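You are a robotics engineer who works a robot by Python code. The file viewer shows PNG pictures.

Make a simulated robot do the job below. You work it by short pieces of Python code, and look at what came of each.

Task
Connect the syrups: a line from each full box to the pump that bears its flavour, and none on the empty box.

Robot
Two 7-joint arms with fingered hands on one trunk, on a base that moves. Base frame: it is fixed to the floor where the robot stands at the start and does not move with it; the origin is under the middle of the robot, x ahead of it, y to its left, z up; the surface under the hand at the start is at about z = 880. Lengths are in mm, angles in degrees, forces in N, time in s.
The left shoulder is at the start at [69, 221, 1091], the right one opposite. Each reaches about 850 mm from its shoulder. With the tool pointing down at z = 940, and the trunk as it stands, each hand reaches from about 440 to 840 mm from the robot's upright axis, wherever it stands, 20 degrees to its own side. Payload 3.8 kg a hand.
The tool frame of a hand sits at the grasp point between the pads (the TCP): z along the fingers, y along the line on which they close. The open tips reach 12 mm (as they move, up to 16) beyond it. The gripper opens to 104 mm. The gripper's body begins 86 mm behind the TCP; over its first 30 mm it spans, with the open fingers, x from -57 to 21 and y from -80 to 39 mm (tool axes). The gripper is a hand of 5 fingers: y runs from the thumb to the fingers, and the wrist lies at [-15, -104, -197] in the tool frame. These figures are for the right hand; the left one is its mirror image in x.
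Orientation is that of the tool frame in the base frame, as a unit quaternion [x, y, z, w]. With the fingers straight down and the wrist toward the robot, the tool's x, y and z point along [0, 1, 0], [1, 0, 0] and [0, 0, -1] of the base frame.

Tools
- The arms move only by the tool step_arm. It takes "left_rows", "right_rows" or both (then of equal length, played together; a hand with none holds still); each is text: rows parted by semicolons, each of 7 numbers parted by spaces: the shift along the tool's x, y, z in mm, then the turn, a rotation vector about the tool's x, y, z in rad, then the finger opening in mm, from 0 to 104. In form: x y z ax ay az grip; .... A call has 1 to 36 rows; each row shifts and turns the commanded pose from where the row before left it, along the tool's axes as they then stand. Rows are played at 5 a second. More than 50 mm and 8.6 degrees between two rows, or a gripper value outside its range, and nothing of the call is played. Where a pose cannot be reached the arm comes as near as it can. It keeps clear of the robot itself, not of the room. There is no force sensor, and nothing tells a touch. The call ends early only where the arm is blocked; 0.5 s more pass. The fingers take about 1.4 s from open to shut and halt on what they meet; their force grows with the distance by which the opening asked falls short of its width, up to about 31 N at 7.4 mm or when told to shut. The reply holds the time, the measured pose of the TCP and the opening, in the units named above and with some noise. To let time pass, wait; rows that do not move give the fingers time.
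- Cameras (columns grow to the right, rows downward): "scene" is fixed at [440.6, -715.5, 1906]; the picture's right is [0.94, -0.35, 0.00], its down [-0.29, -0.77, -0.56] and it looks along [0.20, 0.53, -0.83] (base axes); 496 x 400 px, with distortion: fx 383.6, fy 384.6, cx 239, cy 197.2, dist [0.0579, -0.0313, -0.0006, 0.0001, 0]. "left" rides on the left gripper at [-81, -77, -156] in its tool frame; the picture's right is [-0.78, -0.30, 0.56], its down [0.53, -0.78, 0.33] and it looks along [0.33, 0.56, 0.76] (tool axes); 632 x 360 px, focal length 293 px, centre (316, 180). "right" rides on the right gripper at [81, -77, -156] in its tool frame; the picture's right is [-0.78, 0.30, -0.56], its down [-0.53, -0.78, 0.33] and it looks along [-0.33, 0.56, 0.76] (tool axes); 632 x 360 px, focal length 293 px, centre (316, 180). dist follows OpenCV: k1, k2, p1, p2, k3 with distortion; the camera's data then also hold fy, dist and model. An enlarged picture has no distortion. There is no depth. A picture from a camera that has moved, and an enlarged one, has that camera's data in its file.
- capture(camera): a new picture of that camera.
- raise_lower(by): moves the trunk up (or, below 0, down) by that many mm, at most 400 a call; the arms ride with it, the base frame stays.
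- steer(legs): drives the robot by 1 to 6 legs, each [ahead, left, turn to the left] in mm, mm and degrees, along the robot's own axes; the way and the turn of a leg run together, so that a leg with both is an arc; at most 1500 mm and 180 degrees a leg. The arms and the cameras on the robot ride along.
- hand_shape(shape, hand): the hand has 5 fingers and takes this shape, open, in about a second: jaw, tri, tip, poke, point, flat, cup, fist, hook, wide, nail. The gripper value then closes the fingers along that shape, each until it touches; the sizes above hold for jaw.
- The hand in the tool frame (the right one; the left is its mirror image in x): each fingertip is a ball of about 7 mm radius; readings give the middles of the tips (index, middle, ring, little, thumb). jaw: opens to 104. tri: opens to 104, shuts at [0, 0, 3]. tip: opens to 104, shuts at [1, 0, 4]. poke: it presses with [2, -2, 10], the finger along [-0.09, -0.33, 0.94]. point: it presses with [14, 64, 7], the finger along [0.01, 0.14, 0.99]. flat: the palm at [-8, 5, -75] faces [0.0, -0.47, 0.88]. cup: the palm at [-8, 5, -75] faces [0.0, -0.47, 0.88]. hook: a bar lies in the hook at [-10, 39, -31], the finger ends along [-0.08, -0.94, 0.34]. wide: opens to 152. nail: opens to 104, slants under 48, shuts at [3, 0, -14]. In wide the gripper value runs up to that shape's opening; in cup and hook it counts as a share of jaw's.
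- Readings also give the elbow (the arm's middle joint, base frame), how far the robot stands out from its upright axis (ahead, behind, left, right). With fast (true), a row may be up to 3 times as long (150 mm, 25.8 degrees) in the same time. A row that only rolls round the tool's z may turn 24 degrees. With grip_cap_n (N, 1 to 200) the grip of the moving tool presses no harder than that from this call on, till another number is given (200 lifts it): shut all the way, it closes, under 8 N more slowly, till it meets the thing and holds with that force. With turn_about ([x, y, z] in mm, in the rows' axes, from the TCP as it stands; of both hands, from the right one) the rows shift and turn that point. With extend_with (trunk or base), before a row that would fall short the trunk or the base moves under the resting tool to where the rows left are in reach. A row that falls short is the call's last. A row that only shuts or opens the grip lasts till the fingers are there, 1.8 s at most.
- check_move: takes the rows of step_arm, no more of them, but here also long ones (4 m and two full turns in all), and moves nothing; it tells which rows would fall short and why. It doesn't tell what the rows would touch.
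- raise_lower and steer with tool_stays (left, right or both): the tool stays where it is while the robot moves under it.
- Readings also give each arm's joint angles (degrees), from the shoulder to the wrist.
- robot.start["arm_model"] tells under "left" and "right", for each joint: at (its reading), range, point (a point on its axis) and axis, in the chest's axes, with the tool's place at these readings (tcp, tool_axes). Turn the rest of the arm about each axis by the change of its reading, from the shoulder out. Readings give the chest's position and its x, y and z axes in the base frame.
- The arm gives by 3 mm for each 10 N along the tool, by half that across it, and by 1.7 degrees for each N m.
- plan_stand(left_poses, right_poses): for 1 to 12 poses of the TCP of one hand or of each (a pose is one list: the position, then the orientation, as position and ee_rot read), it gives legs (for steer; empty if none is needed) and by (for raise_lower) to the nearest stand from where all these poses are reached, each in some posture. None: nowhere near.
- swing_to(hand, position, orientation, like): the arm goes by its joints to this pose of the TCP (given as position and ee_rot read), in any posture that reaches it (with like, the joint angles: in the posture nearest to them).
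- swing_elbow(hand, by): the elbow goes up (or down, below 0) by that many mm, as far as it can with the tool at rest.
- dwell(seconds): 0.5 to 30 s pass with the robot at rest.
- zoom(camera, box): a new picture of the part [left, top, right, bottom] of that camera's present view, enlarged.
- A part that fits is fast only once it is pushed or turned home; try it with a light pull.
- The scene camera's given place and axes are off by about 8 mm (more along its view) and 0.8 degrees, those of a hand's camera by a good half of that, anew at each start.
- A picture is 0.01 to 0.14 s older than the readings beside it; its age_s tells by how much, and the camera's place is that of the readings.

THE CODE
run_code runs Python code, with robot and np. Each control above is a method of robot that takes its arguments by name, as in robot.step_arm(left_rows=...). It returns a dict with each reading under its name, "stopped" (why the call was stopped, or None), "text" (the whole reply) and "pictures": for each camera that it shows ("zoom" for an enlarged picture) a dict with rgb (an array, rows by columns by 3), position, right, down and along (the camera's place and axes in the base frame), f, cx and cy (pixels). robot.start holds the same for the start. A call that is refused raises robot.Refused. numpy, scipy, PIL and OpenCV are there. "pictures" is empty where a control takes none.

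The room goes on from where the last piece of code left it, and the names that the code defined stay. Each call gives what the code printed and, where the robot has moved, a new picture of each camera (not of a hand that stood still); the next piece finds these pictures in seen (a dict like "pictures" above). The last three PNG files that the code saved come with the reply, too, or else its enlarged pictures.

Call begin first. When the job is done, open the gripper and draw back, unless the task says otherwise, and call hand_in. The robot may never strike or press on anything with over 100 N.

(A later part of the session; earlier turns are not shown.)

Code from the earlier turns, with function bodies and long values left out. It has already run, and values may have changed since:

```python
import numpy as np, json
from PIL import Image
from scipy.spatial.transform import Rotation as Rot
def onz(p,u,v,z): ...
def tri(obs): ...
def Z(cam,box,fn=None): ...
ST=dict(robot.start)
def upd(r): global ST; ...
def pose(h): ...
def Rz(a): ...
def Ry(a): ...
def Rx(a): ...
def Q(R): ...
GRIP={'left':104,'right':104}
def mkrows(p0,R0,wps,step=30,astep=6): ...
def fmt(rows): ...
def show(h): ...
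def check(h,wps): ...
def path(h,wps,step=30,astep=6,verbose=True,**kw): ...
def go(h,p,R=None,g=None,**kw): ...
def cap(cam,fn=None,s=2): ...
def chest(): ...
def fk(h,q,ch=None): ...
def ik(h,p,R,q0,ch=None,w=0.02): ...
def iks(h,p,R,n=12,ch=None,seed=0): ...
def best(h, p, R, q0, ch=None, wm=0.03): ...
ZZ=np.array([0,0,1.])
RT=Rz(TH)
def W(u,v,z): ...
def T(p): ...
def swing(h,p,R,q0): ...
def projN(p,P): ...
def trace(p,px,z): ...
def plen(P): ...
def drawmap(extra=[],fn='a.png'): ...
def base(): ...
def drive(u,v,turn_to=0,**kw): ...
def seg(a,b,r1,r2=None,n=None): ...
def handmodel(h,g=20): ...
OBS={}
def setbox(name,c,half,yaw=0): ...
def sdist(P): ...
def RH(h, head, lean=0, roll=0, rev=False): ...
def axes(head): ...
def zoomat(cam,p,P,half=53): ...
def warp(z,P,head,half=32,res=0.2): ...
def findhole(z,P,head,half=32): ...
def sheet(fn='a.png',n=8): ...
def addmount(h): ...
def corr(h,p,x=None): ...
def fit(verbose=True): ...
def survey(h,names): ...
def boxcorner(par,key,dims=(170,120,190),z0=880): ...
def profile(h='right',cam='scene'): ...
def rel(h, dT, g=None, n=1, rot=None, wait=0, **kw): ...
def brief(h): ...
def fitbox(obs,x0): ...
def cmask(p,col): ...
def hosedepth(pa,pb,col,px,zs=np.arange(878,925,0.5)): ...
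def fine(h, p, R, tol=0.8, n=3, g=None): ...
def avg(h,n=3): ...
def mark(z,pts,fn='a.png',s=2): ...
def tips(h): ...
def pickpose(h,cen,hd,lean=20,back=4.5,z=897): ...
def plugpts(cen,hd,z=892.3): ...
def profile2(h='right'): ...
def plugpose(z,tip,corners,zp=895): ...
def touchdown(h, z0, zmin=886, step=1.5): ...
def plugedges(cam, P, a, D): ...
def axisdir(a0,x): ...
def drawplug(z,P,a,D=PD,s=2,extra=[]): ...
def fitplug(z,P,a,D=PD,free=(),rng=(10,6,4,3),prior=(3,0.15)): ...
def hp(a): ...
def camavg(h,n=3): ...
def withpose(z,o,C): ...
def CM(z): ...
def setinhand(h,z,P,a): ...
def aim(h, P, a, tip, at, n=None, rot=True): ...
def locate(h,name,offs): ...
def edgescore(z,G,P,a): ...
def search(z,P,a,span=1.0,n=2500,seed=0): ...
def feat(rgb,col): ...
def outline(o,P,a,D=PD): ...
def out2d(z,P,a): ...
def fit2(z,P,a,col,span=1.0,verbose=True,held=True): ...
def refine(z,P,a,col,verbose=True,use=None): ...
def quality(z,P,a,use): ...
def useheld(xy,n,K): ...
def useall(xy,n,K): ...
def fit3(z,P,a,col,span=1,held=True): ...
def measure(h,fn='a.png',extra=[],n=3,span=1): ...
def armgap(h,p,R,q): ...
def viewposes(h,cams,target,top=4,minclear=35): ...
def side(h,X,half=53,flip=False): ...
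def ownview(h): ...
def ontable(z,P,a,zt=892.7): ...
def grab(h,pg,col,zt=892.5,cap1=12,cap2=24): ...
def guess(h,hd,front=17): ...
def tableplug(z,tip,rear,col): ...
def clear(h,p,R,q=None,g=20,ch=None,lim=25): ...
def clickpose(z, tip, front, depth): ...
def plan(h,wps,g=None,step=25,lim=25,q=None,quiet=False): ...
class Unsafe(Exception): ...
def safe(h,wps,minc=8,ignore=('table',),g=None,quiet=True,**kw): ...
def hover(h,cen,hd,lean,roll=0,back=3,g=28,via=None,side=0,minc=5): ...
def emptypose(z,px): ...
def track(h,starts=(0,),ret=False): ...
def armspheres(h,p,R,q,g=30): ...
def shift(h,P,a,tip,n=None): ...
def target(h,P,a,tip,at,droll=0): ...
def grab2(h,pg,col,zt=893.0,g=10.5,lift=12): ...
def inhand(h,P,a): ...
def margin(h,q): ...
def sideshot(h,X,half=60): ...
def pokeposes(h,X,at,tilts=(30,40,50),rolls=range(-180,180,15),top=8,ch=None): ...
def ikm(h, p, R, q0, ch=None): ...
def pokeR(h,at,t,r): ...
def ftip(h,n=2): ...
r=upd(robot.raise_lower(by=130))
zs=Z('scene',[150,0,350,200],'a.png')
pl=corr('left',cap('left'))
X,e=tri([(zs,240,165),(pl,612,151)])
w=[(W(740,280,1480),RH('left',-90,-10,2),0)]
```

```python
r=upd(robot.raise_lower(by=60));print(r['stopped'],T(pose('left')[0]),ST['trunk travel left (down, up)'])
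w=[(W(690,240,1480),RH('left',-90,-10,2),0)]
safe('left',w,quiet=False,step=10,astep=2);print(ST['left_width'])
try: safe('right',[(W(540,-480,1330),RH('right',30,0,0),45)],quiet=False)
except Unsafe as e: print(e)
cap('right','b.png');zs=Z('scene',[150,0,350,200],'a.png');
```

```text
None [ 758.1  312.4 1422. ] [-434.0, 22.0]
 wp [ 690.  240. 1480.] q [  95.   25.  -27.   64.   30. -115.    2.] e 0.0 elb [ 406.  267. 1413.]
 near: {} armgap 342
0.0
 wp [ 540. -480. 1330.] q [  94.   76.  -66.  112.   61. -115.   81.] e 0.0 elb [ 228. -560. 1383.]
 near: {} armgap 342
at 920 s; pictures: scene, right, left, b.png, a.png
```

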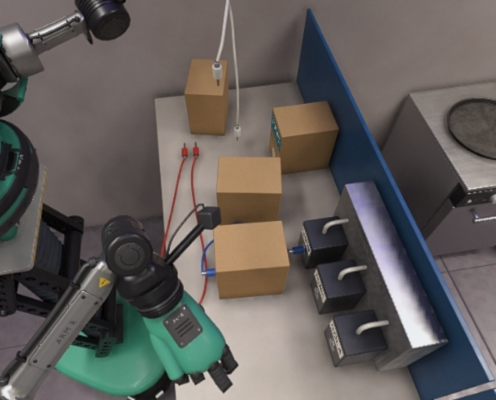

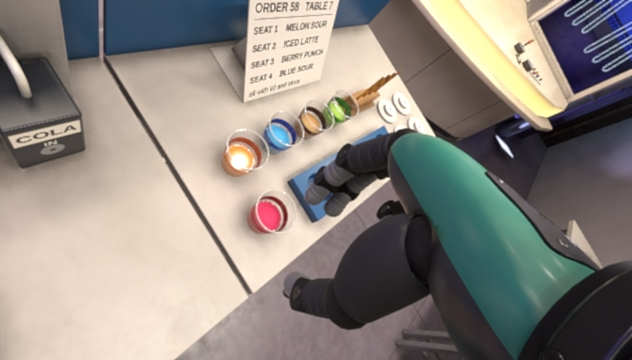

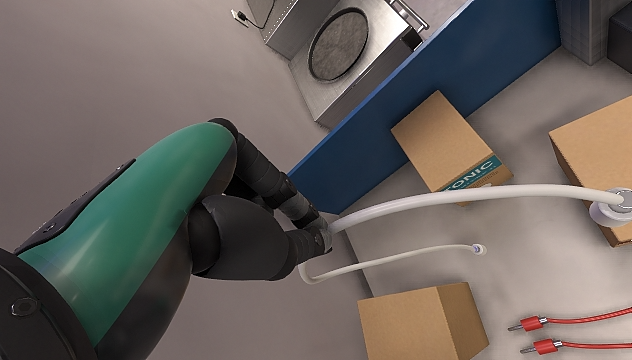

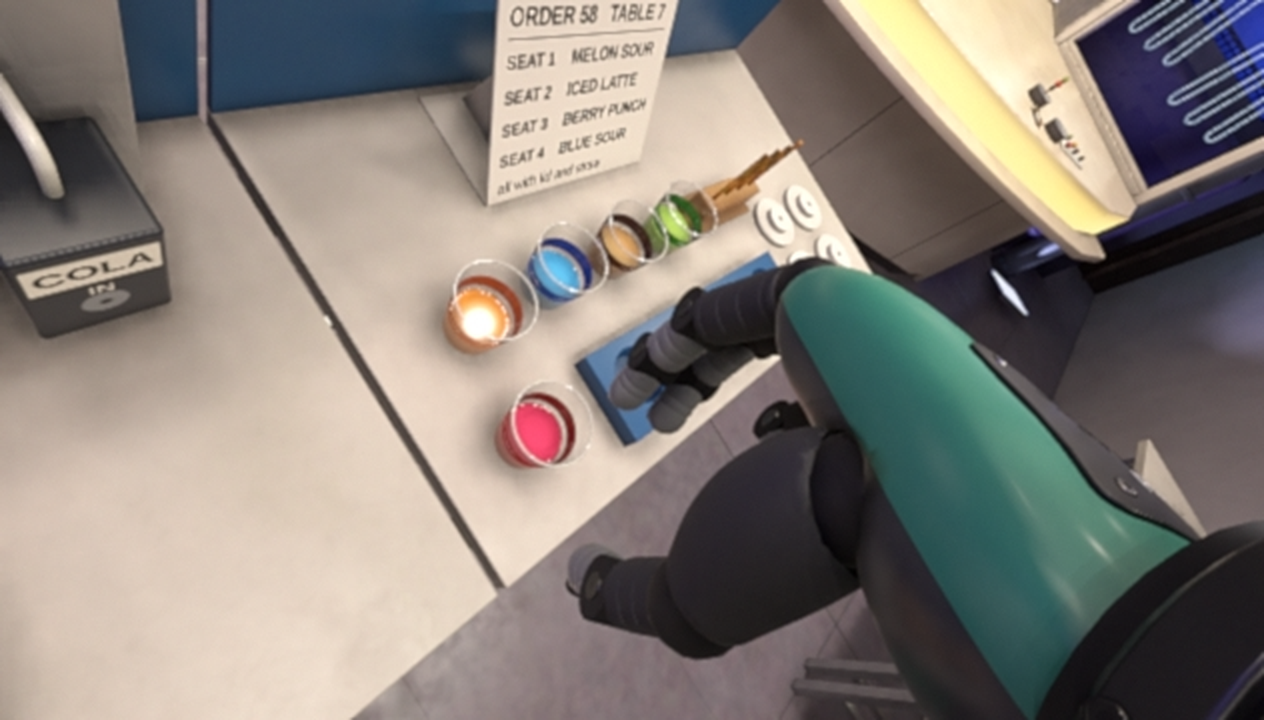

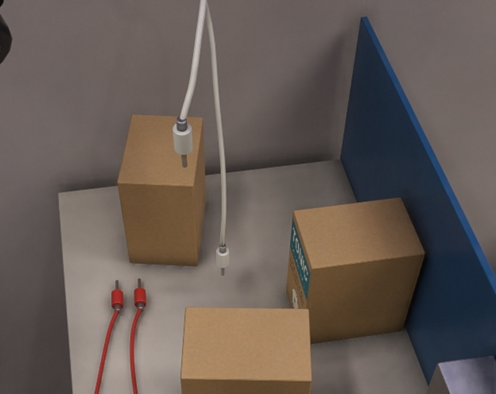

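```python
pr=corr('right',cap('right'));print('cam',T(pr['position']))
for z_ in(0,200,450,750): print(z_,T(onz(pr,397,343,z_)),T(onz(pr,402,332,z_)),T(onz(pr,572,222,z_)))
print('cups',T(onz(pr,268,217,900)),T(onz(pr,240,160,900)))
pl=corr('left',cap('left'));zs=Z('scene',[150,0,350,200],'a.png');Image.fromarray(pl['rgb']).save('b.png')
X,e=tri([(zs,223,260),(pl,480,250)]);print('plug2',T(X),e)
rel('right',[0,0,0],rot=[0,0,-30],n=5,wait=1);pr2=corr('right',cap('right','c.png'));show('right')
```

```text
cam [ 575.2 -373.4 1485. ]
0 [ -610.7 -1498.9     0. ] [ -599.9 -1581.7     0. ] [-2156.9 -5689.4     0. ]
200 [ -451.  -1347.4   200. ] [ -441.7 -1418.9   200. ] [-1789.  -4973.4   200. ]
450 [ -251.3 -1157.9   450. ] [ -243.8 -1215.5   450. ] [-1329.  -4078.5   450. ]
750 [ -11.8 -930.5  750. ] [  -6.5 -971.4  750. ] [ -777.1 -3004.6   750. ]
cups [ 552.3 -694.1  900. ] [ 694.9 -709.5  900. ]
plug2 [712.8 265.4 966. ] [1.5, 1.5]
right p [ 440.3 -574.9 1329.1] x [0.98, -0.19, 0.0] y [-0.19, -0.98, 0.01] z [0.0, -0.01, -1.0] w 45.8 elb [136.6, -576.1, 1481.9] q [137.3, 64.4, -122.5, 104.2, 77.4, -115.5, 115.4] t 924.6
at 925 s; pictures: scene, right, a.png, b.png, c.png
```

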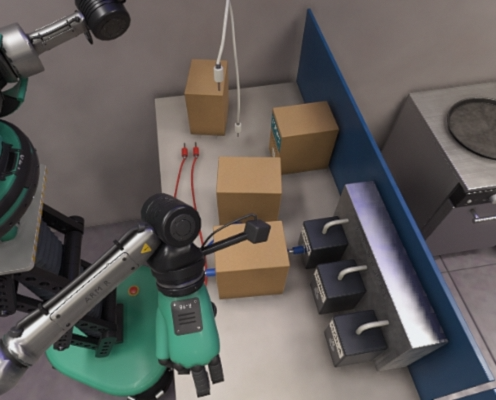

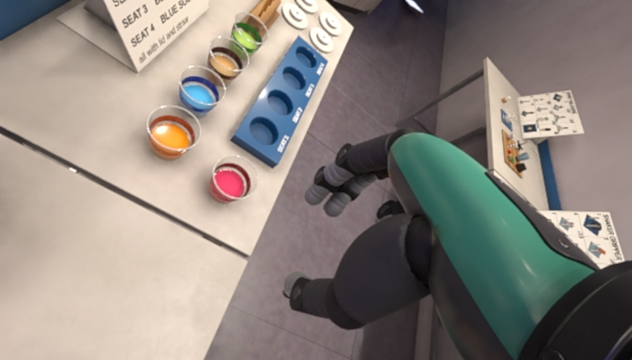

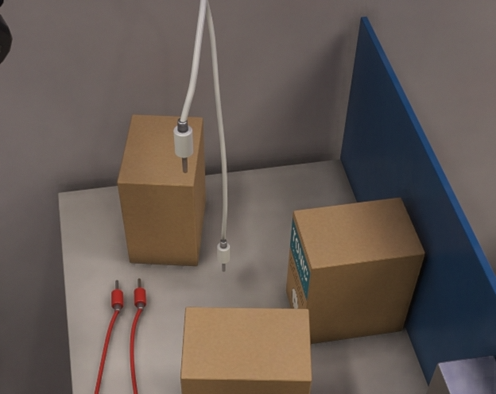

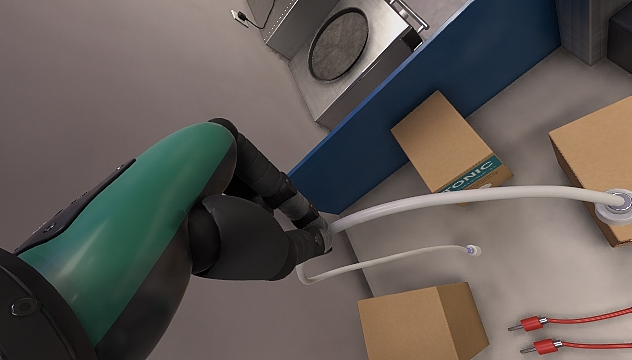

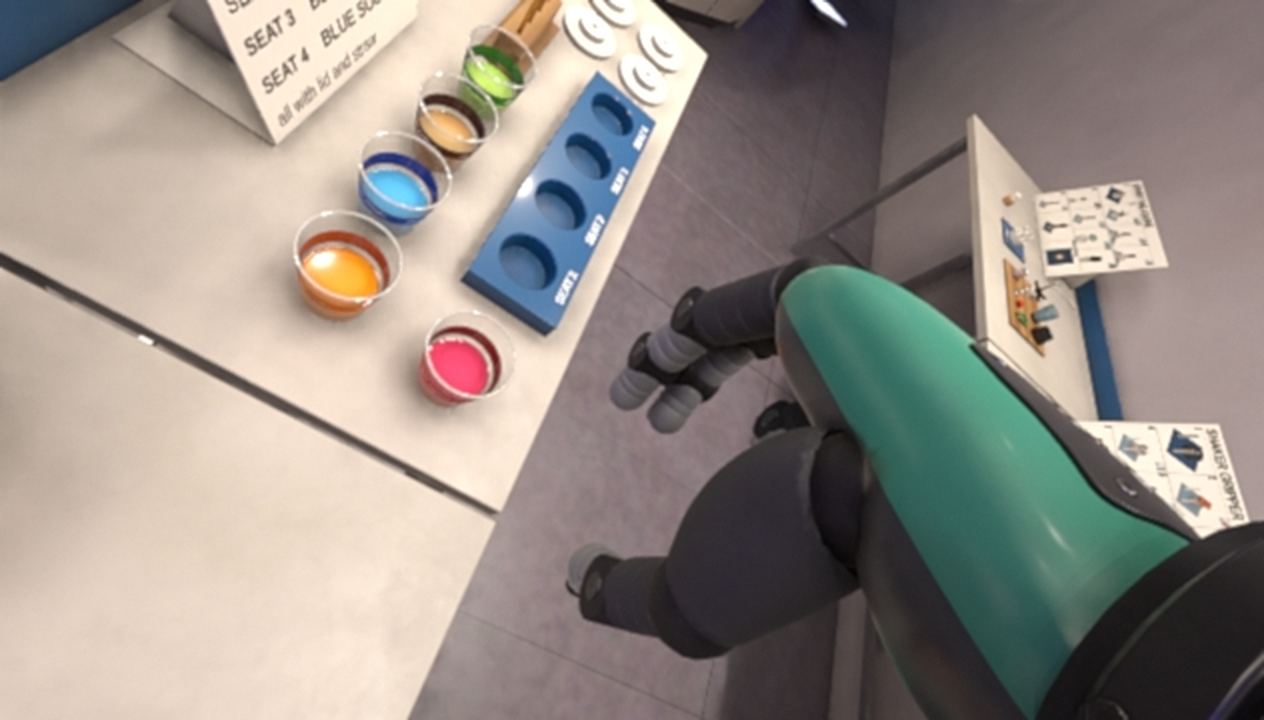

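```python
print('rear table',T(onz(pr2,397,125,0)),T(onz(pr2,485,60,880)),T(onz(pr2,488,170,880)))
safe('right',[(W(560,-470,1330),RH('right',100,0,0),45)])
drive(60,-62)
print(T(pose('left')[0]))
w=[(W(500,200,1500),RH('left',-90,-10,-10),0),(W(470,130,1500),RH('left',-90,-10,-10),0)]
print(check('left',w)[:250]);plan('left',w)
```

```text
rear table [ -621.9 -2555.6     0. ] [ -530.4 -2520.6   880. ] [ -501.  -1496.5   880. ]
 near: {} armgap 342
base (array([ 59.3, -66.2]), -0.9000000000000004) None [604.0, 389.0, 404.0, 573.0]
[ 621.4  239.9 1484.5]
every row is in reach
left fingertips at the last pose, as now bent (base frame): [[496.0, 36.0, 1495.0], [479.0, 38.0, 1557.0], [478.0, 53.0, 1566.0], [478.0, 65.0, 1572.0], [487.0, 39.0, 1493.0]]
 wp [ 500.  200. 1500.] q [  95.   50.  -41.  107.   62. -115.   33.] e 0.0 elb [ 268.  369. 1423.]
 wp [ 470.  130. 1500.] q [ 107.   47.  -55.  112.   70. -115.   48.] e 0.0 elb [ 270.  355. 1464.]
 near: {} armgap 342
at 933 s; pictures: scene, right, left
```

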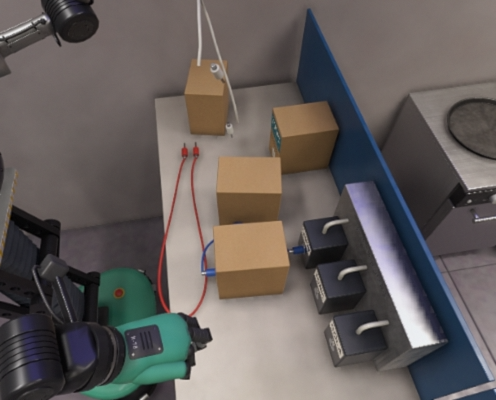

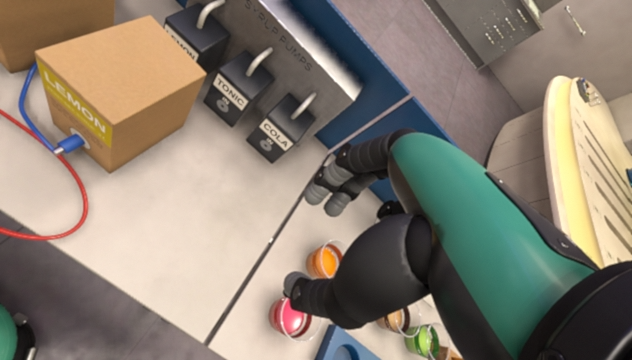

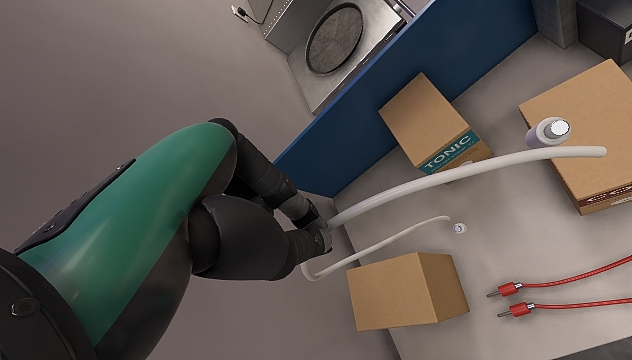

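```python
upd(robot.dwell(seconds=5));print(ST['left_width'],ST['left_fingertips'][0],ST['left_fingertips'][4])
zs=Z('scene',[150,0,350,200],'a.png');cap('left','b.png',1);
```

```text
0.0 [-1.3, 4.7, 4.1] [0.2, -5.9, 4.0]
at 941 s; pictures: scene, right, left, a.png, b.png
```

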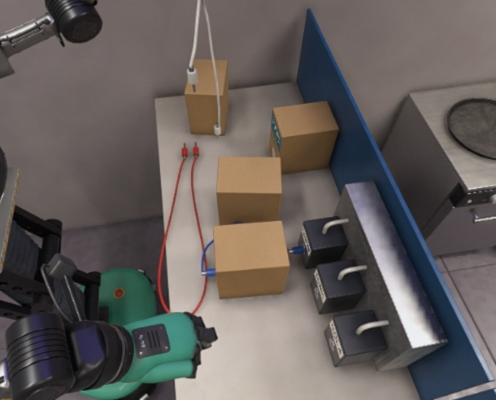

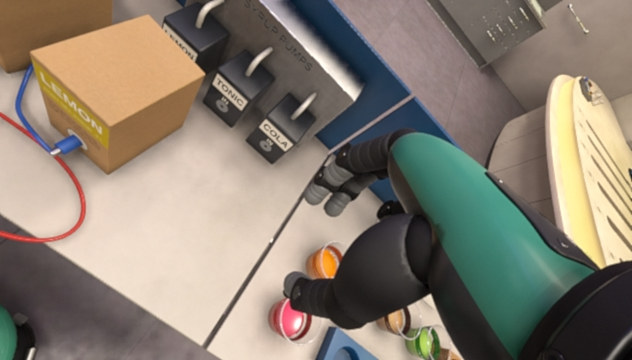

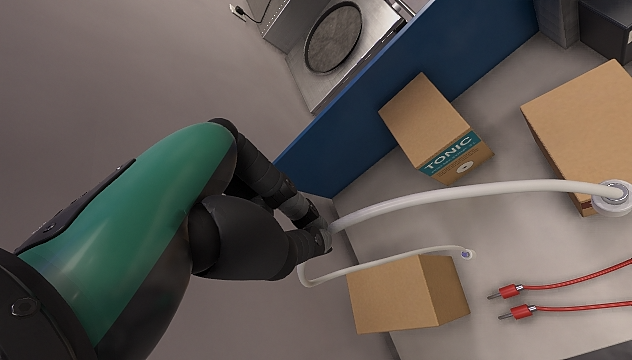

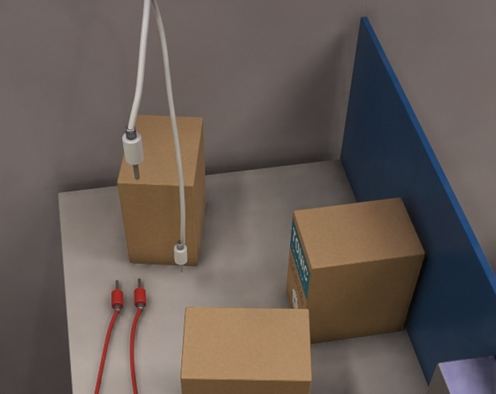

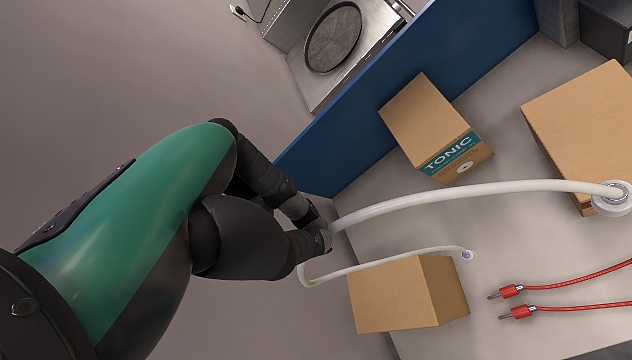

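```python
p,R=pose('left');Rn=RH('left',-90,-10,-10);rv=np.degrees(RT.T@Rot.from_matrix(Rn@R.T).as_rotvec())
rel('left',T(W(465,140,1505)-p),rot=rv,n=21,wait=3);print(T(pose('left')[0]),ST['left_width'])
zs=Z('scene',[110,0,310,200],'a.png');pl=corr('left',cap('left','b.png',1))
```

```text
[ 465.1  141.4 1504.5] 0.0
at 949 s; pictures: scene, left, a.png, b.png
```

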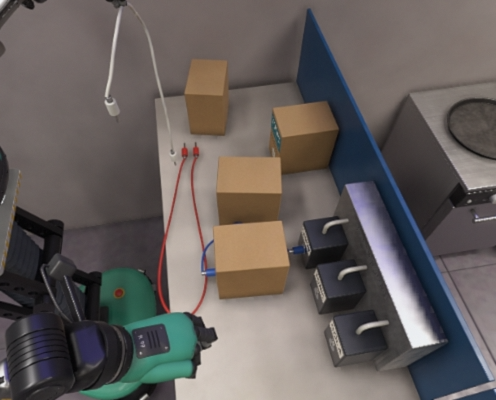

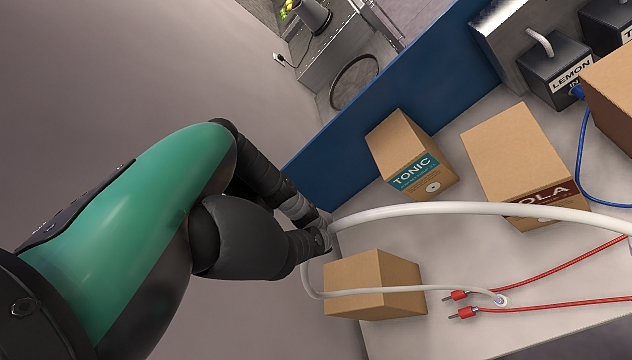

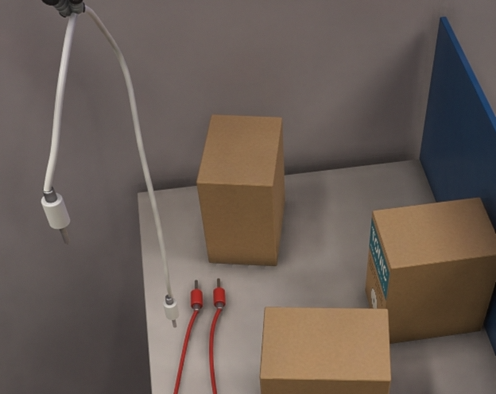

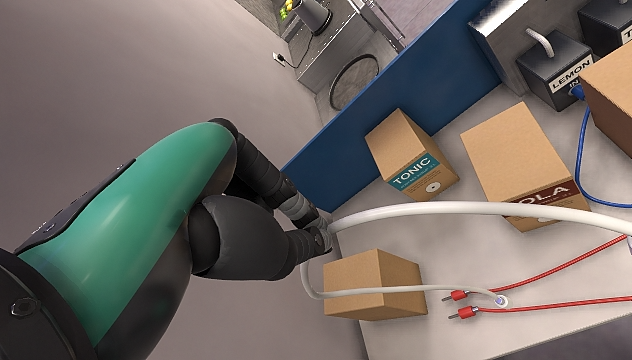

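```python
drive(60,-590);upd(robot.dwell(seconds=3));print(T(pose('left')[0]),T(pose('right')[0]),ST['left_width'],ST['left_fingertips'][0],ST['left_fingertips'][4])
```

```text
base (array([  66. , -578.2]), 0.20000000000000107) None [506.0, 389.0, 506.0, 571.0]
[ 465.9 -363.4 1504.7] [ 506.6 -974.1 1331.5] 0.0 [-1.3, 4.7, 4.1] [-0.4, -5.1, 3.7]
at 959 s; pictures: scene, right, left
```

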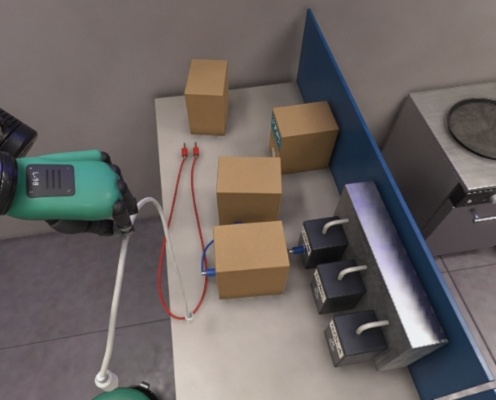

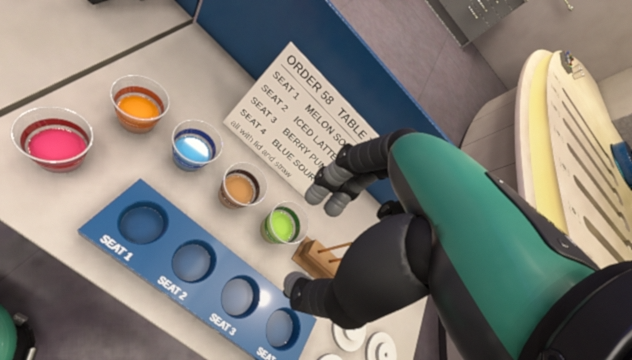

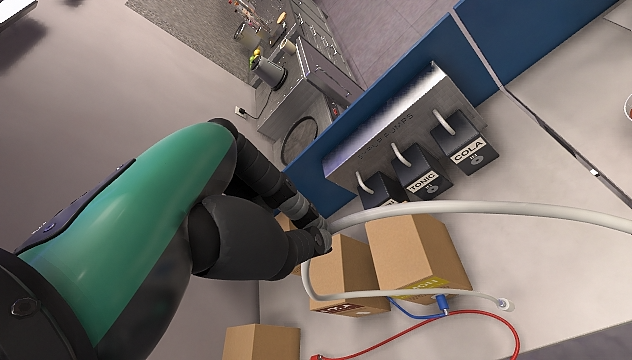

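```python
w=[(W(620,-420,1490),RH('left',-60,-10,0),0),(W(760,-460,1460),RH('left',-30,-10,10),0),(W(620,-420,1230),RH('left',-25,-5,5),0),(W(560,-390,1120),RH('left',-20,0,5),0)]
print(check('left',w)[:300]);plan('left',w)
c0,C0=chest()
for du in(0,55):
  for hd_ in(-45,-30,-20):
    for roll in(0,15,30):
        q,e=ikm('left',W(780,-460,1440),RH('left',hd_,-10,roll),ST['left_joint angles'],(c0+W(du,0,0),C0));print(du,hd_,roll,round(e),q.round())
```

```text
left hand would fall short: row 3, 4, 5, 6 (row 3: the arm is stretched; short by 36.0 mm and 8.0 degrees; another posture of the arm reaches the last pose; with extend_with the robot looks for a place from which the rows are in reach)
left fingertips at the last pose, as now bent (base frame): [[47
 wp [ 620. -420. 1490.] q [ 117.   15.  -77.   56.   61. -113.   54.] e 0.0 elb [ 327. -304. 1516.]
 wp [ 760. -460. 1460.] q [114.  -9. -79.  11.  55. -97.  66.] e 87.8 elb [ 331. -423. 1499.]
 wp [ 620. -420. 1230.] q [  96.  -15.  -90.    2.   59. -106.   75.] e 71.7 elb [ 347. -455. 1406.]
 wp [ 560. -390. 1120.] q [  83.  -14.  -86.    2.   52. -105.   86.] e 107.2 elb [ 349. -448. 1348.]
 near: {} armgap 314
0 -45 0 67 [110. -11. -69.  11.  38. -88.  55.]
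0 -45 15 90 [110.  -8. -57.  11.  38. -91.  52.]
0 -45 30 113 [110.  -4. -50.  11.  43. -95.  51.]
0 -30 0 85 [108. -12. -51.  11.  17. -94.  65.]
0 -30 15 99 [109.  -8. -45.  11.  24. -96.  65.]
0 -30 30 114 [109.  -5. -40.  11.  33. -98.  66.]
0 -20 0 97 [108. -13. -47.  11.  12. -97.  73.]
0 -20 15 105 [109.  -9. -39.  11.  19. -99.  74.]
0 -20 30 113 [109.  -4. -46.  11.  40. -99.  76.]
55 -45 0 35 [111. -12. -64.  11.  34. -97.  53.]
55 -45 15 57 [ 112.   -8.  -58.   11.   40. -100.   51.]
55 -45 30 80 [ 113.   -4.  -67.   11.   61. -102.   52.]
55 -30 0 53 [ 113.  -12.  -86.   11.   54. -101.   67.]
55 -30 15 66 [ 114.   -8.  -77.   11.   59. -103.   66.]
55 -30 30 80 [ 113.   -3.  -73.   11.   68. -104.   67.]
55 -20 0 65 [ 113.  -12.  -89.   11.   57. -104.   76.]
55 -20 15 73 [ 114.   -8.  -82.   11.   64. -105.   76.]
55 -20 30 80 [ 113.   -3.  -75.   11.   71. -106.   77.]
at 962 s; pictures: scene
```

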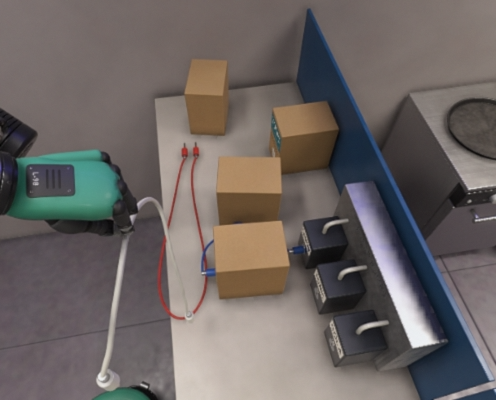

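```python
for du,dv in[(60,0),(60,-50)]:
  for hd_ in(-45,-25):
    for lean in(10,20,30):
      for roll in(-10,0):
        q,e=ikm('left',W(770,-450,1450),RH('left',hd_,lean,roll),[95,25,-40,60,40,-100,50],(c0+W(du,dv,0),C0));print(du,dv,hd_,lean,roll,round(e),q.round())
```

```text
60 0 -45 10 -10 0 [116.  11. -90.  52.  61. -94.  81.]
60 0 -45 10 0 0 [115.   6. -87.  37.  67. -95.  73.]
60 0 -45 20 -10 0 [109.  20. -79.  66.  52. -93.  88.]
60 0 -45 20 0 0 [110.  17. -78.  56.  61. -93.  84.]
60 0 -45 30 -10 0 [ 98.  25. -64.  76.  41. -92.  91.]
60 0 -45 30 0 0 [101.  23. -64.  68.  51. -92.  90.]
60 0 -25 10 -10 0 [ 116.   -8.  -96.   21.   60. -100.   85.]
60 0 -25 10 0 6 [115. -10. -81.  12.  53. -99.  80.]
60 0 -25 20 -10 0 [ 121.    7. -103.   50.   68.  -96.  104.]
60 0 -25 20 0 0 [ 120.    7. -101.   43.   75.  -95.  101.]
60 0 -25 30 -10 0 [118.  17. -96.  66.  59. -94. 114.]
60 0 -25 30 0 0 [116.  17. -90.  61.  63. -94. 112.]
60 -50 -45 10 -10 0 [115.  19. -88.  58.  59. -93.  79.]
60 -50 -45 10 0 0 [115.  15. -87.  44.  67. -94.  72.]
60 -50 -45 20 -10 0 [106.  27. -75.  69.  50. -93.  84.]
60 -50 -45 20 0 0 [109.  24. -75.  59.  60. -93.  81.]
60 -50 -45 30 -10 0 [ 94.  30. -58.  79.  39. -92.  86.]
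60 -50 -45 30 0 0 [ 98.  29. -61.  71.  50. -92.  86.]
60 -50 -25 10 -10 0 [ 122.    4. -112.   37.   76.  -96.   90.]
60 -50 -25 10 0 0 [117.  -0. -96.  21.  69. -99.  81.]
60 -50 -25 20 -10 0 [116.  16. -93.  57.  58. -98. 101.]
60 -50 -25 20 0 0 [118.  16. -94.  50.  68. -97.  99.]
60 -50 -25 30 -10 0 [ 103.   23.  -72.   71.   38. -102.  104.]
60 -50 -25 30 0 0 [109.  24. -79.  66.  54. -97. 107.]
at 962 s; pictures: none, as the robot has not moved
```

```python
drive(124,-615);upd(robot.dwell(seconds=2))
def slow(h,pT,R,n,wait=2,g=None):
    p,R0=pose(h);tx=check(h,[(W(*pT),R)])
    if 'every row' not in tx: raise Unsafe(tx[:300])
    return rel(h,T(W(*pT)-p),rot=np.degrees(RT.T@Rot.from_matrix(R@R0.T).as_rotvec()),n=n,wait=wait,g=g)
slow('left',(640,-425,1510),RH('left',-60,10,-5),14,0)
slow('left',(760,-445,1495),RH('left',-30,20,-5),14,6);show('left')
zs=Z('scene',[140,150,440,400],'a.png');pl=corr('left',cap('left','b.png',1))
```

```text
base (array([ 121.5, -613.5]), 0.3000000000000007) None [508.0, 345.0, 503.0, 573.0]
left p [ 660.8 -581.6 1494.1] x [-0.69, 0.64, -0.34] y [0.65, 0.75, 0.09] z [0.31, -0.16, -0.94] w 0.0 elb [313.8, -412.8, 1508.7] q [117.7, 13.4, -83.1, 48.5, 57.2, -100.0, 89.9] t 973.6
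at 974 s; pictures: scene, right, left, a.png, b.png
```

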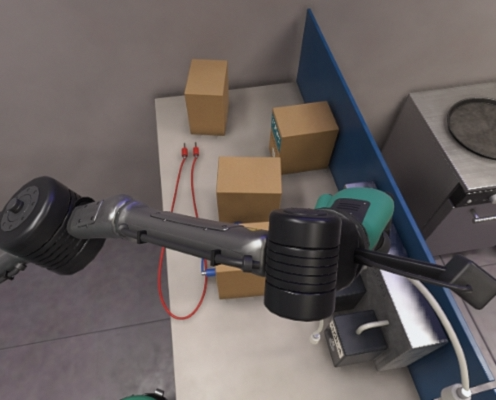

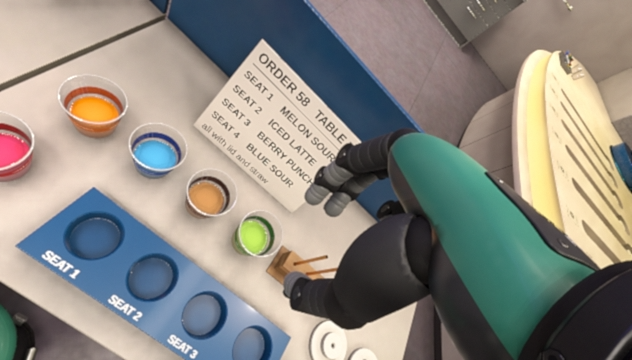

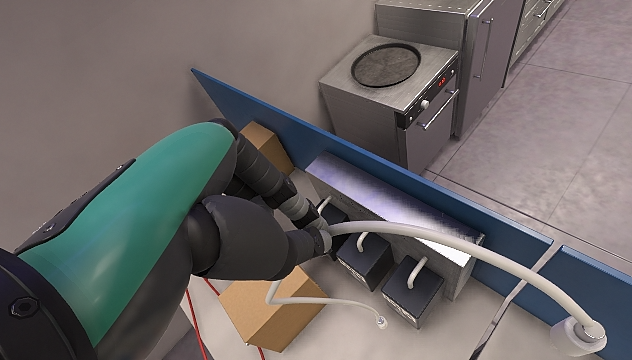

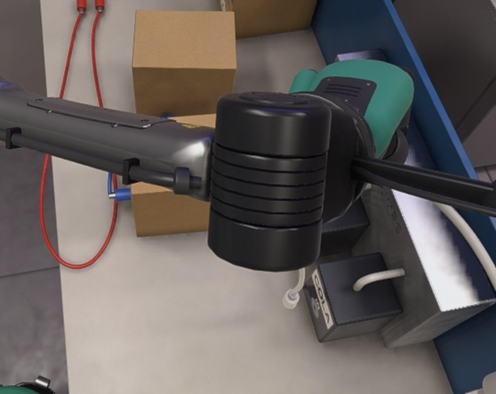

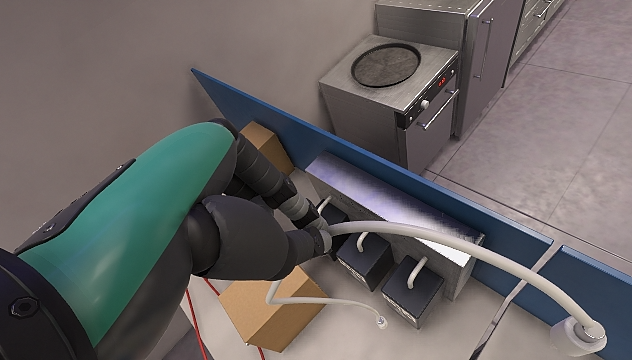

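```python
X,e=tri([(zs,291,298),(pl,381,322)]);print('plug2',T(X),e)
slow('left',(750,-455,1440),RH('left',-30,20,-5),7,2)
slow('left',(680,-440,1370),RH('left',-28,18,-3),8,0)
slow('left',(600,-420,1290),RH('left',-25,15,0),9,2);show('left')
zs=Z('scene',[140,150,440,400],'a.png');pl=corr('left',cap('left','b.png',1))
```

```text
plug2 [ 780.6 -418.9  994.6] [3.3, 3.3]
left p [ 510.1 -527.7 1288.5] x [-0.78, 0.57, -0.26] y [0.58, 0.81, 0.01] z [0.22, -0.15, -0.96] w 0.0 elb [295.8, -259.7, 1451.4] q [111.8, 45.7, -96.4, 113.2, 69.4, -106.3, 130.3] t 983.2
at 983 s; pictures: scene, left, a.png, b.png
```

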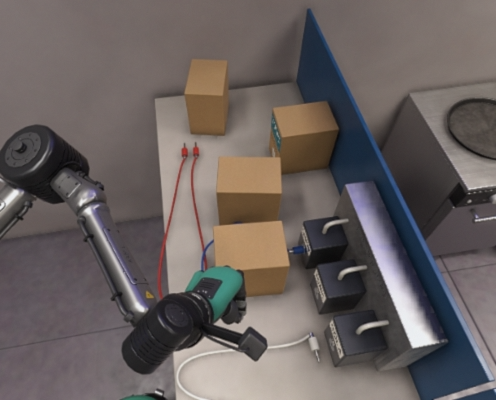

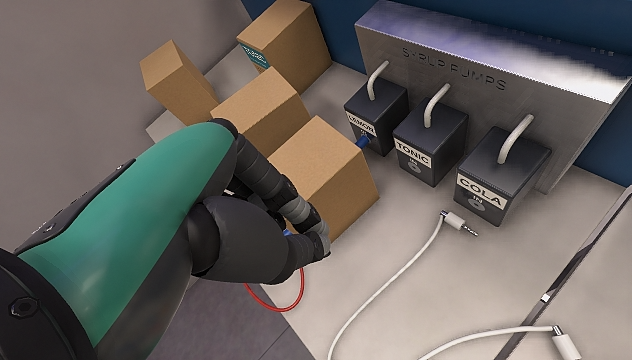

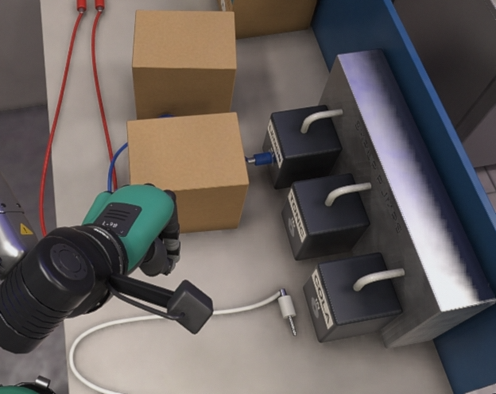

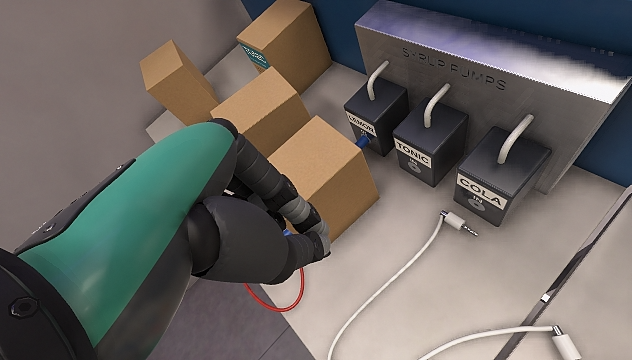

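```python
print('plug1',T(onz(pl,570,345,893)),'plug2',T(onz(pl,453,221,893)))
upd(robot.step_arm(left_rows='0 0 0 0 0 0 30; 0 0 0 0 0 0 30',grip_cap_n=200));GRIP['left']=30
safe('left',[(W(620,-480,1250),RH('left',-80,10,0),30)],quiet=False)
pl=corr('left',cap('left','a.png'));pr=corr('right',cap('right','b.png'))
```

```text
plug1 [ 730.8 -625.4  893. ] plug2 [ 788.1 -405.9  893. ]
 wp [ 620. -480. 1250.] q [107.  52. -97. 114.  69. -73.  79.] e 0.0 elb [ 326. -176. 1425.]
 near: {} armgap 342
at 989 s; pictures: scene, left, a.png, b.png
```

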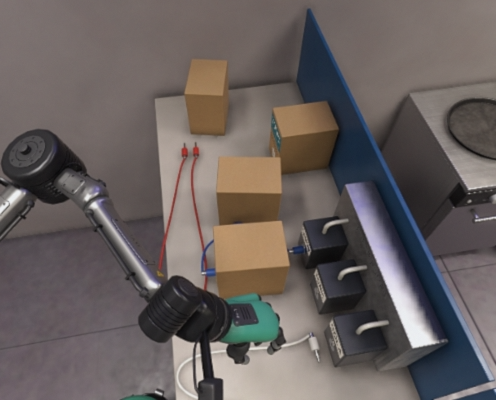

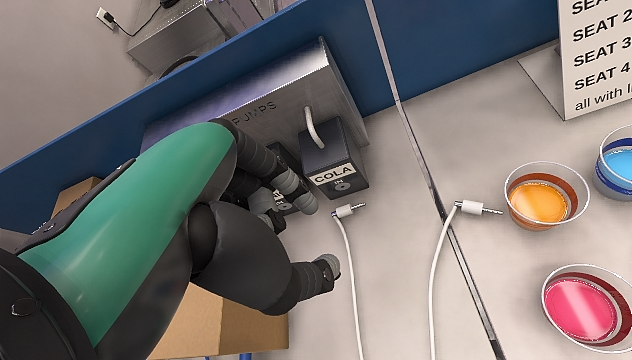

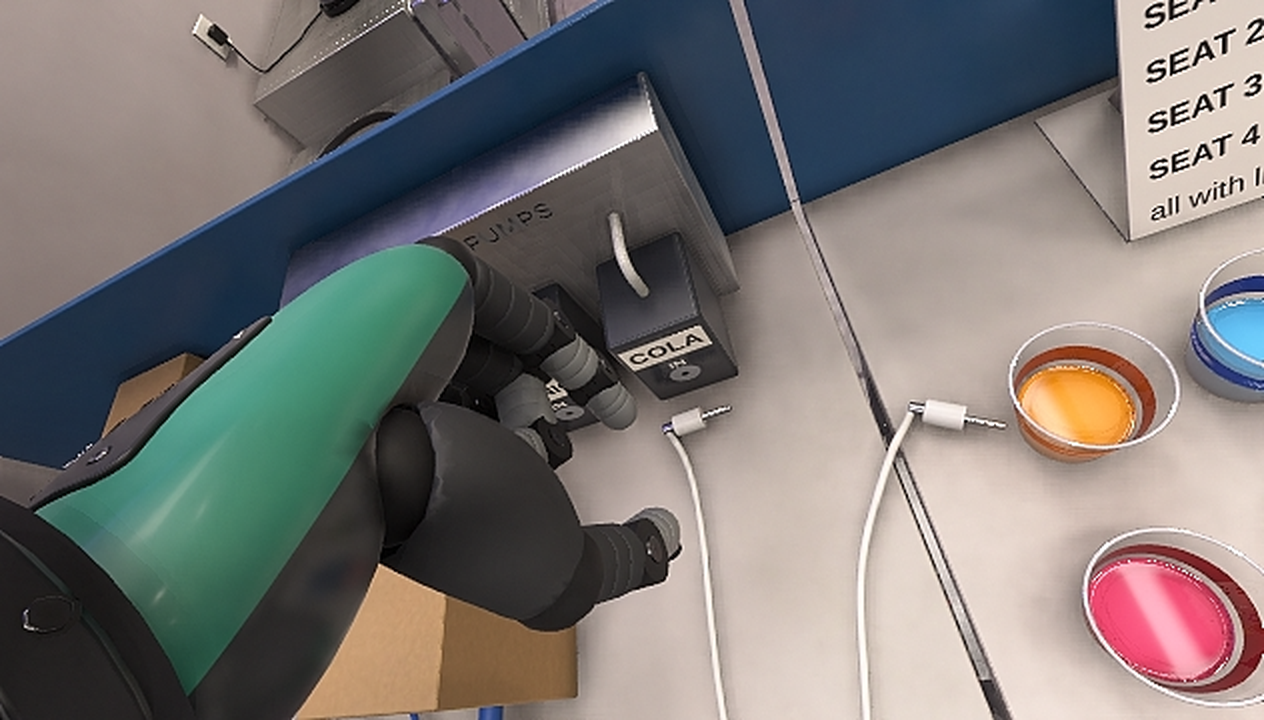

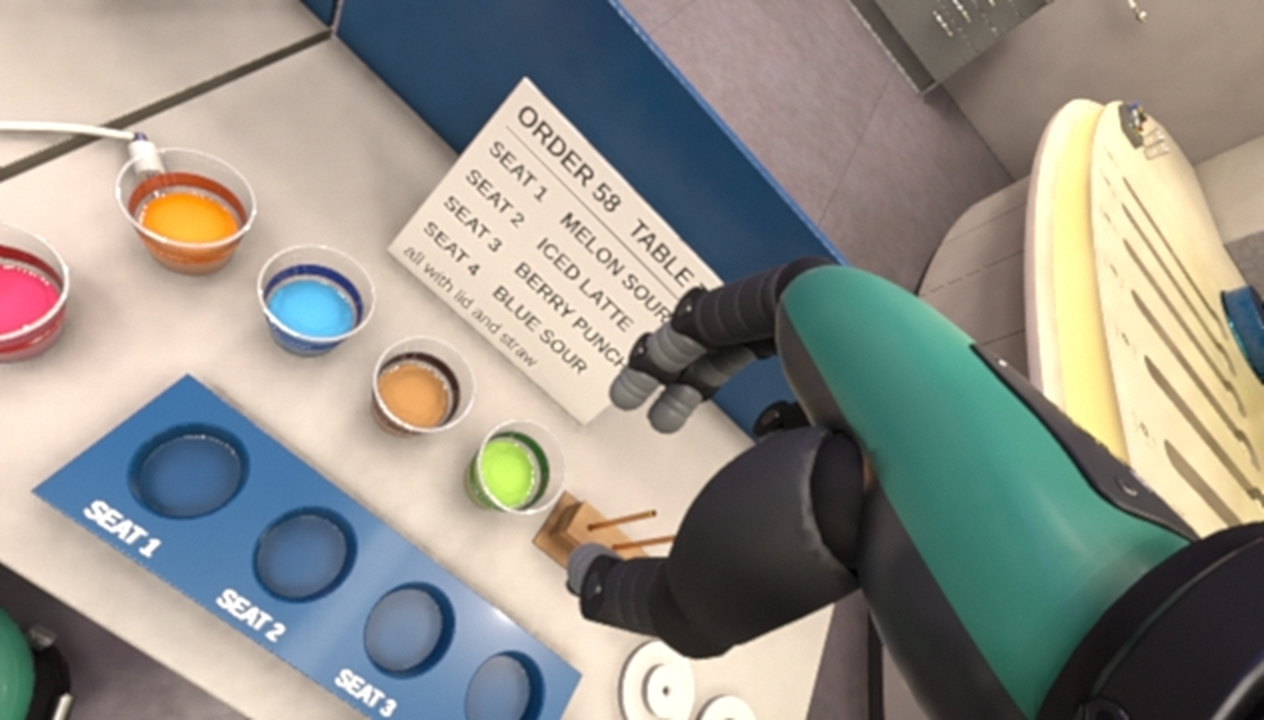

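```python
X,e=tri([(pl,546.5,192),(pr,93,104)]);print('orange rim centre',T(X),e,'radius',85/2/293*((X-pl['position'])@pl['along']))
Xo=T(X)
X=onz(pl,590,308,Xo[2]);print('pink',T(X));Xp=T(X)
OBS.pop('cups');setbox('cupO',(Xo[0],Xo[1],940),(45,45,Xo[2]-940+3),0);setbox('cupP',(Xp[0],Xp[1],940),(45,45,Xo[2]-940+3),0);setbox('cups',(720,-1030,980),(270,270,110),0)
safe('right',[(W(540,-960,1420),RH('right',100,0,0),45)])
r=upd(robot.raise_lower(by=-150));print(r['stopped'],T(pose('left')[0]),T(pose('right')[0]),T(chest()[0]))
safe('left',[(W(640,-400,1130),RH('left',-60,10,0),26)],quiet=False)
pl=corr('left',cap('left','a.png'));zs=Z('scene',[160,270,360,400],'b.png')
```

```text
orange rim centre [ 690.8 -706.6  963.1] [3.4, 3.4] radius 56.70827518201525
pink [ 553.8 -682.2  963.1]
 near: {} armgap 342
None [ 619.7 -480.7 1101.5] [ 541.1 -960.3 1272.8] [ 115.6 -611.3 1211.9]
 wp [ 640. -400. 1130.] q [  80.   52.  -53.  114.   54. -102.   79.] e 0.0 elb [ 349. -173. 1175.]
 near: {} armgap 342
at 994 s; pictures: scene, right, left, a.png, b.png
```

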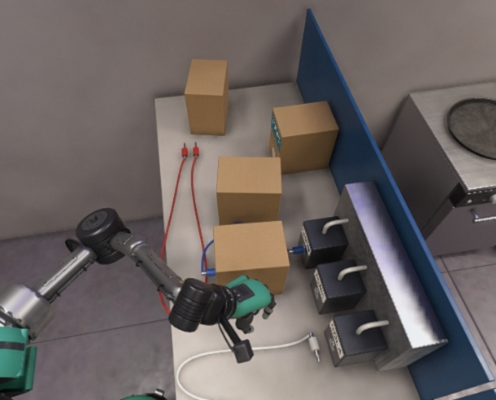

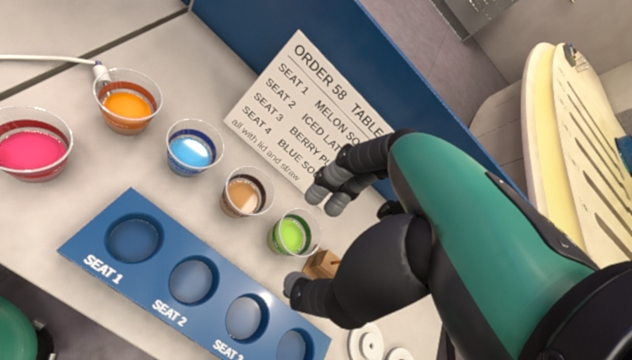

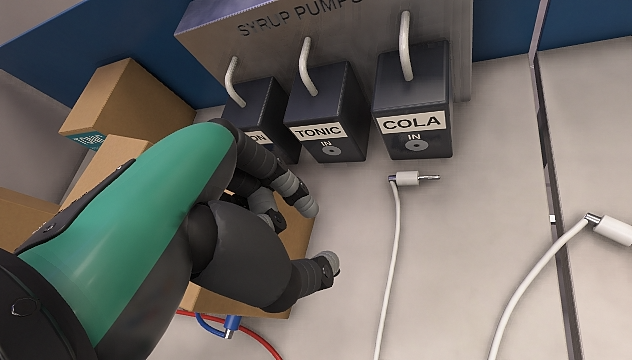

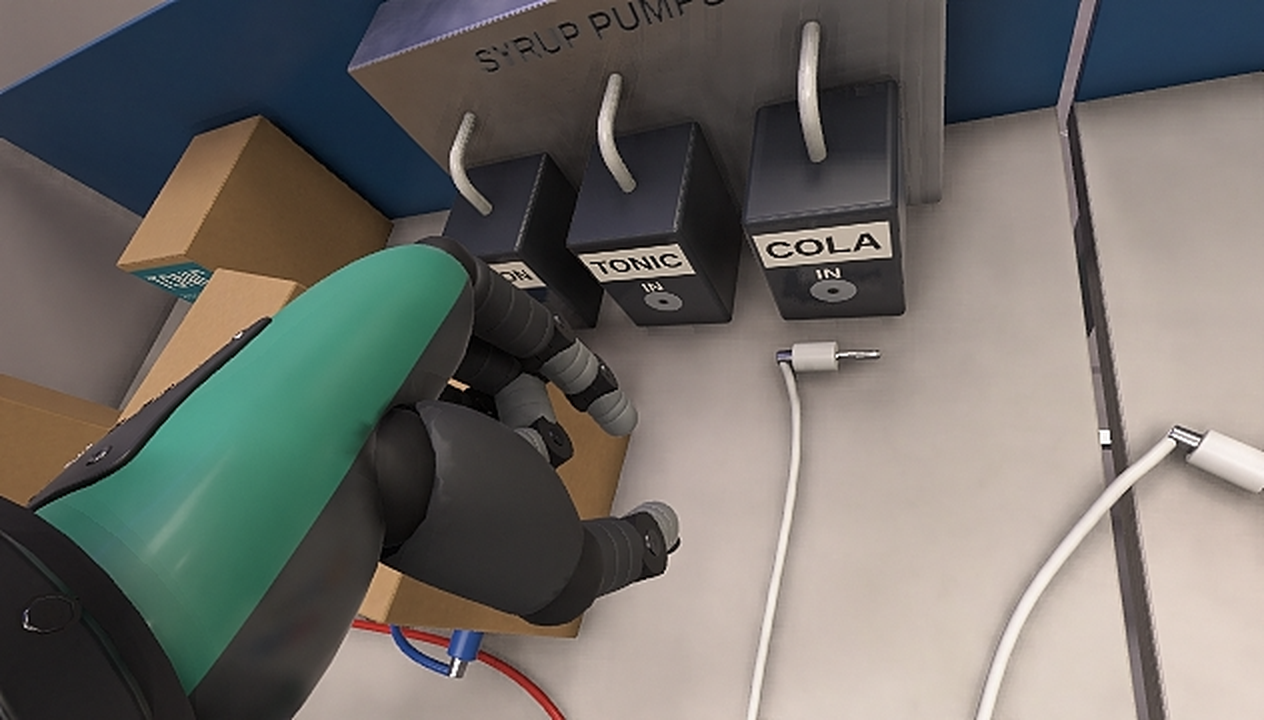

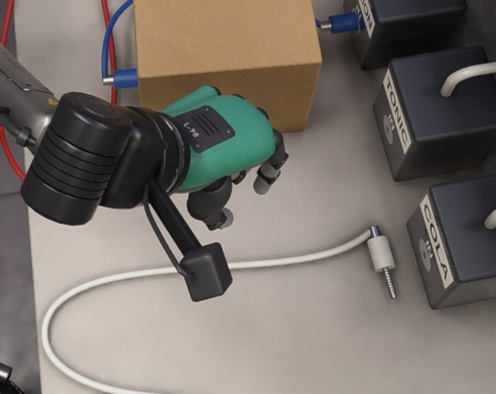

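```python
L2=np.array([T(onz(pl,u,v,887)) for u,v in[(393,182),(397.5,210),(394,250),(386,300),(377,355)]]);print(L2.round())
c=L2[2]*0.5+L2[3]*0.5;d=L2[2]-L2[3];hd=np.degrees(np.arctan2(d[1],d[0]));print(c,hd)
Rg=RH('left',hd-15,5,2);pg=W(c[0],c[1],893)
safe('left',[(pg+[0,0,110],Rg,24),(pg+[0,0,30],Rg,24)],quiet=False,g=24)
o,C=camavg('left',2);pl=withpose(cap('left'),o,C);tp=tips('left')
z=withpose(zoomat('left',pl,pg-7*ZZ,90),o,C);mark(z,[(W(*x),(255,0,0)) for x in L2]+[(tp[i]-30*ZZ,(255,255,0)) for i in(0,4)]);
```

```text
[[ 788. -387.  887.]
 [ 744. -397.  887.]
 [ 686. -396.  887.]
 [ 621. -391.  887.]
 [ 558. -385.  887.]]
[ 653.5 -393.6  887. ] -4.8109372073243835
 wp [ 653.5 -393.6 1003. ] q [  78.   40.  -71.  100.   45. -115.  118.] e 0.0 elb [ 386. -221. 1150.]
 wp [ 653.5 -393.6  923. ] q [  72.   40.  -76.   98.   40. -107.  121.] e 0.0 elb [ 378. -223. 1121.]
 near: {} armgap 342
at 998 s; pictures: scene, left, a.png
```

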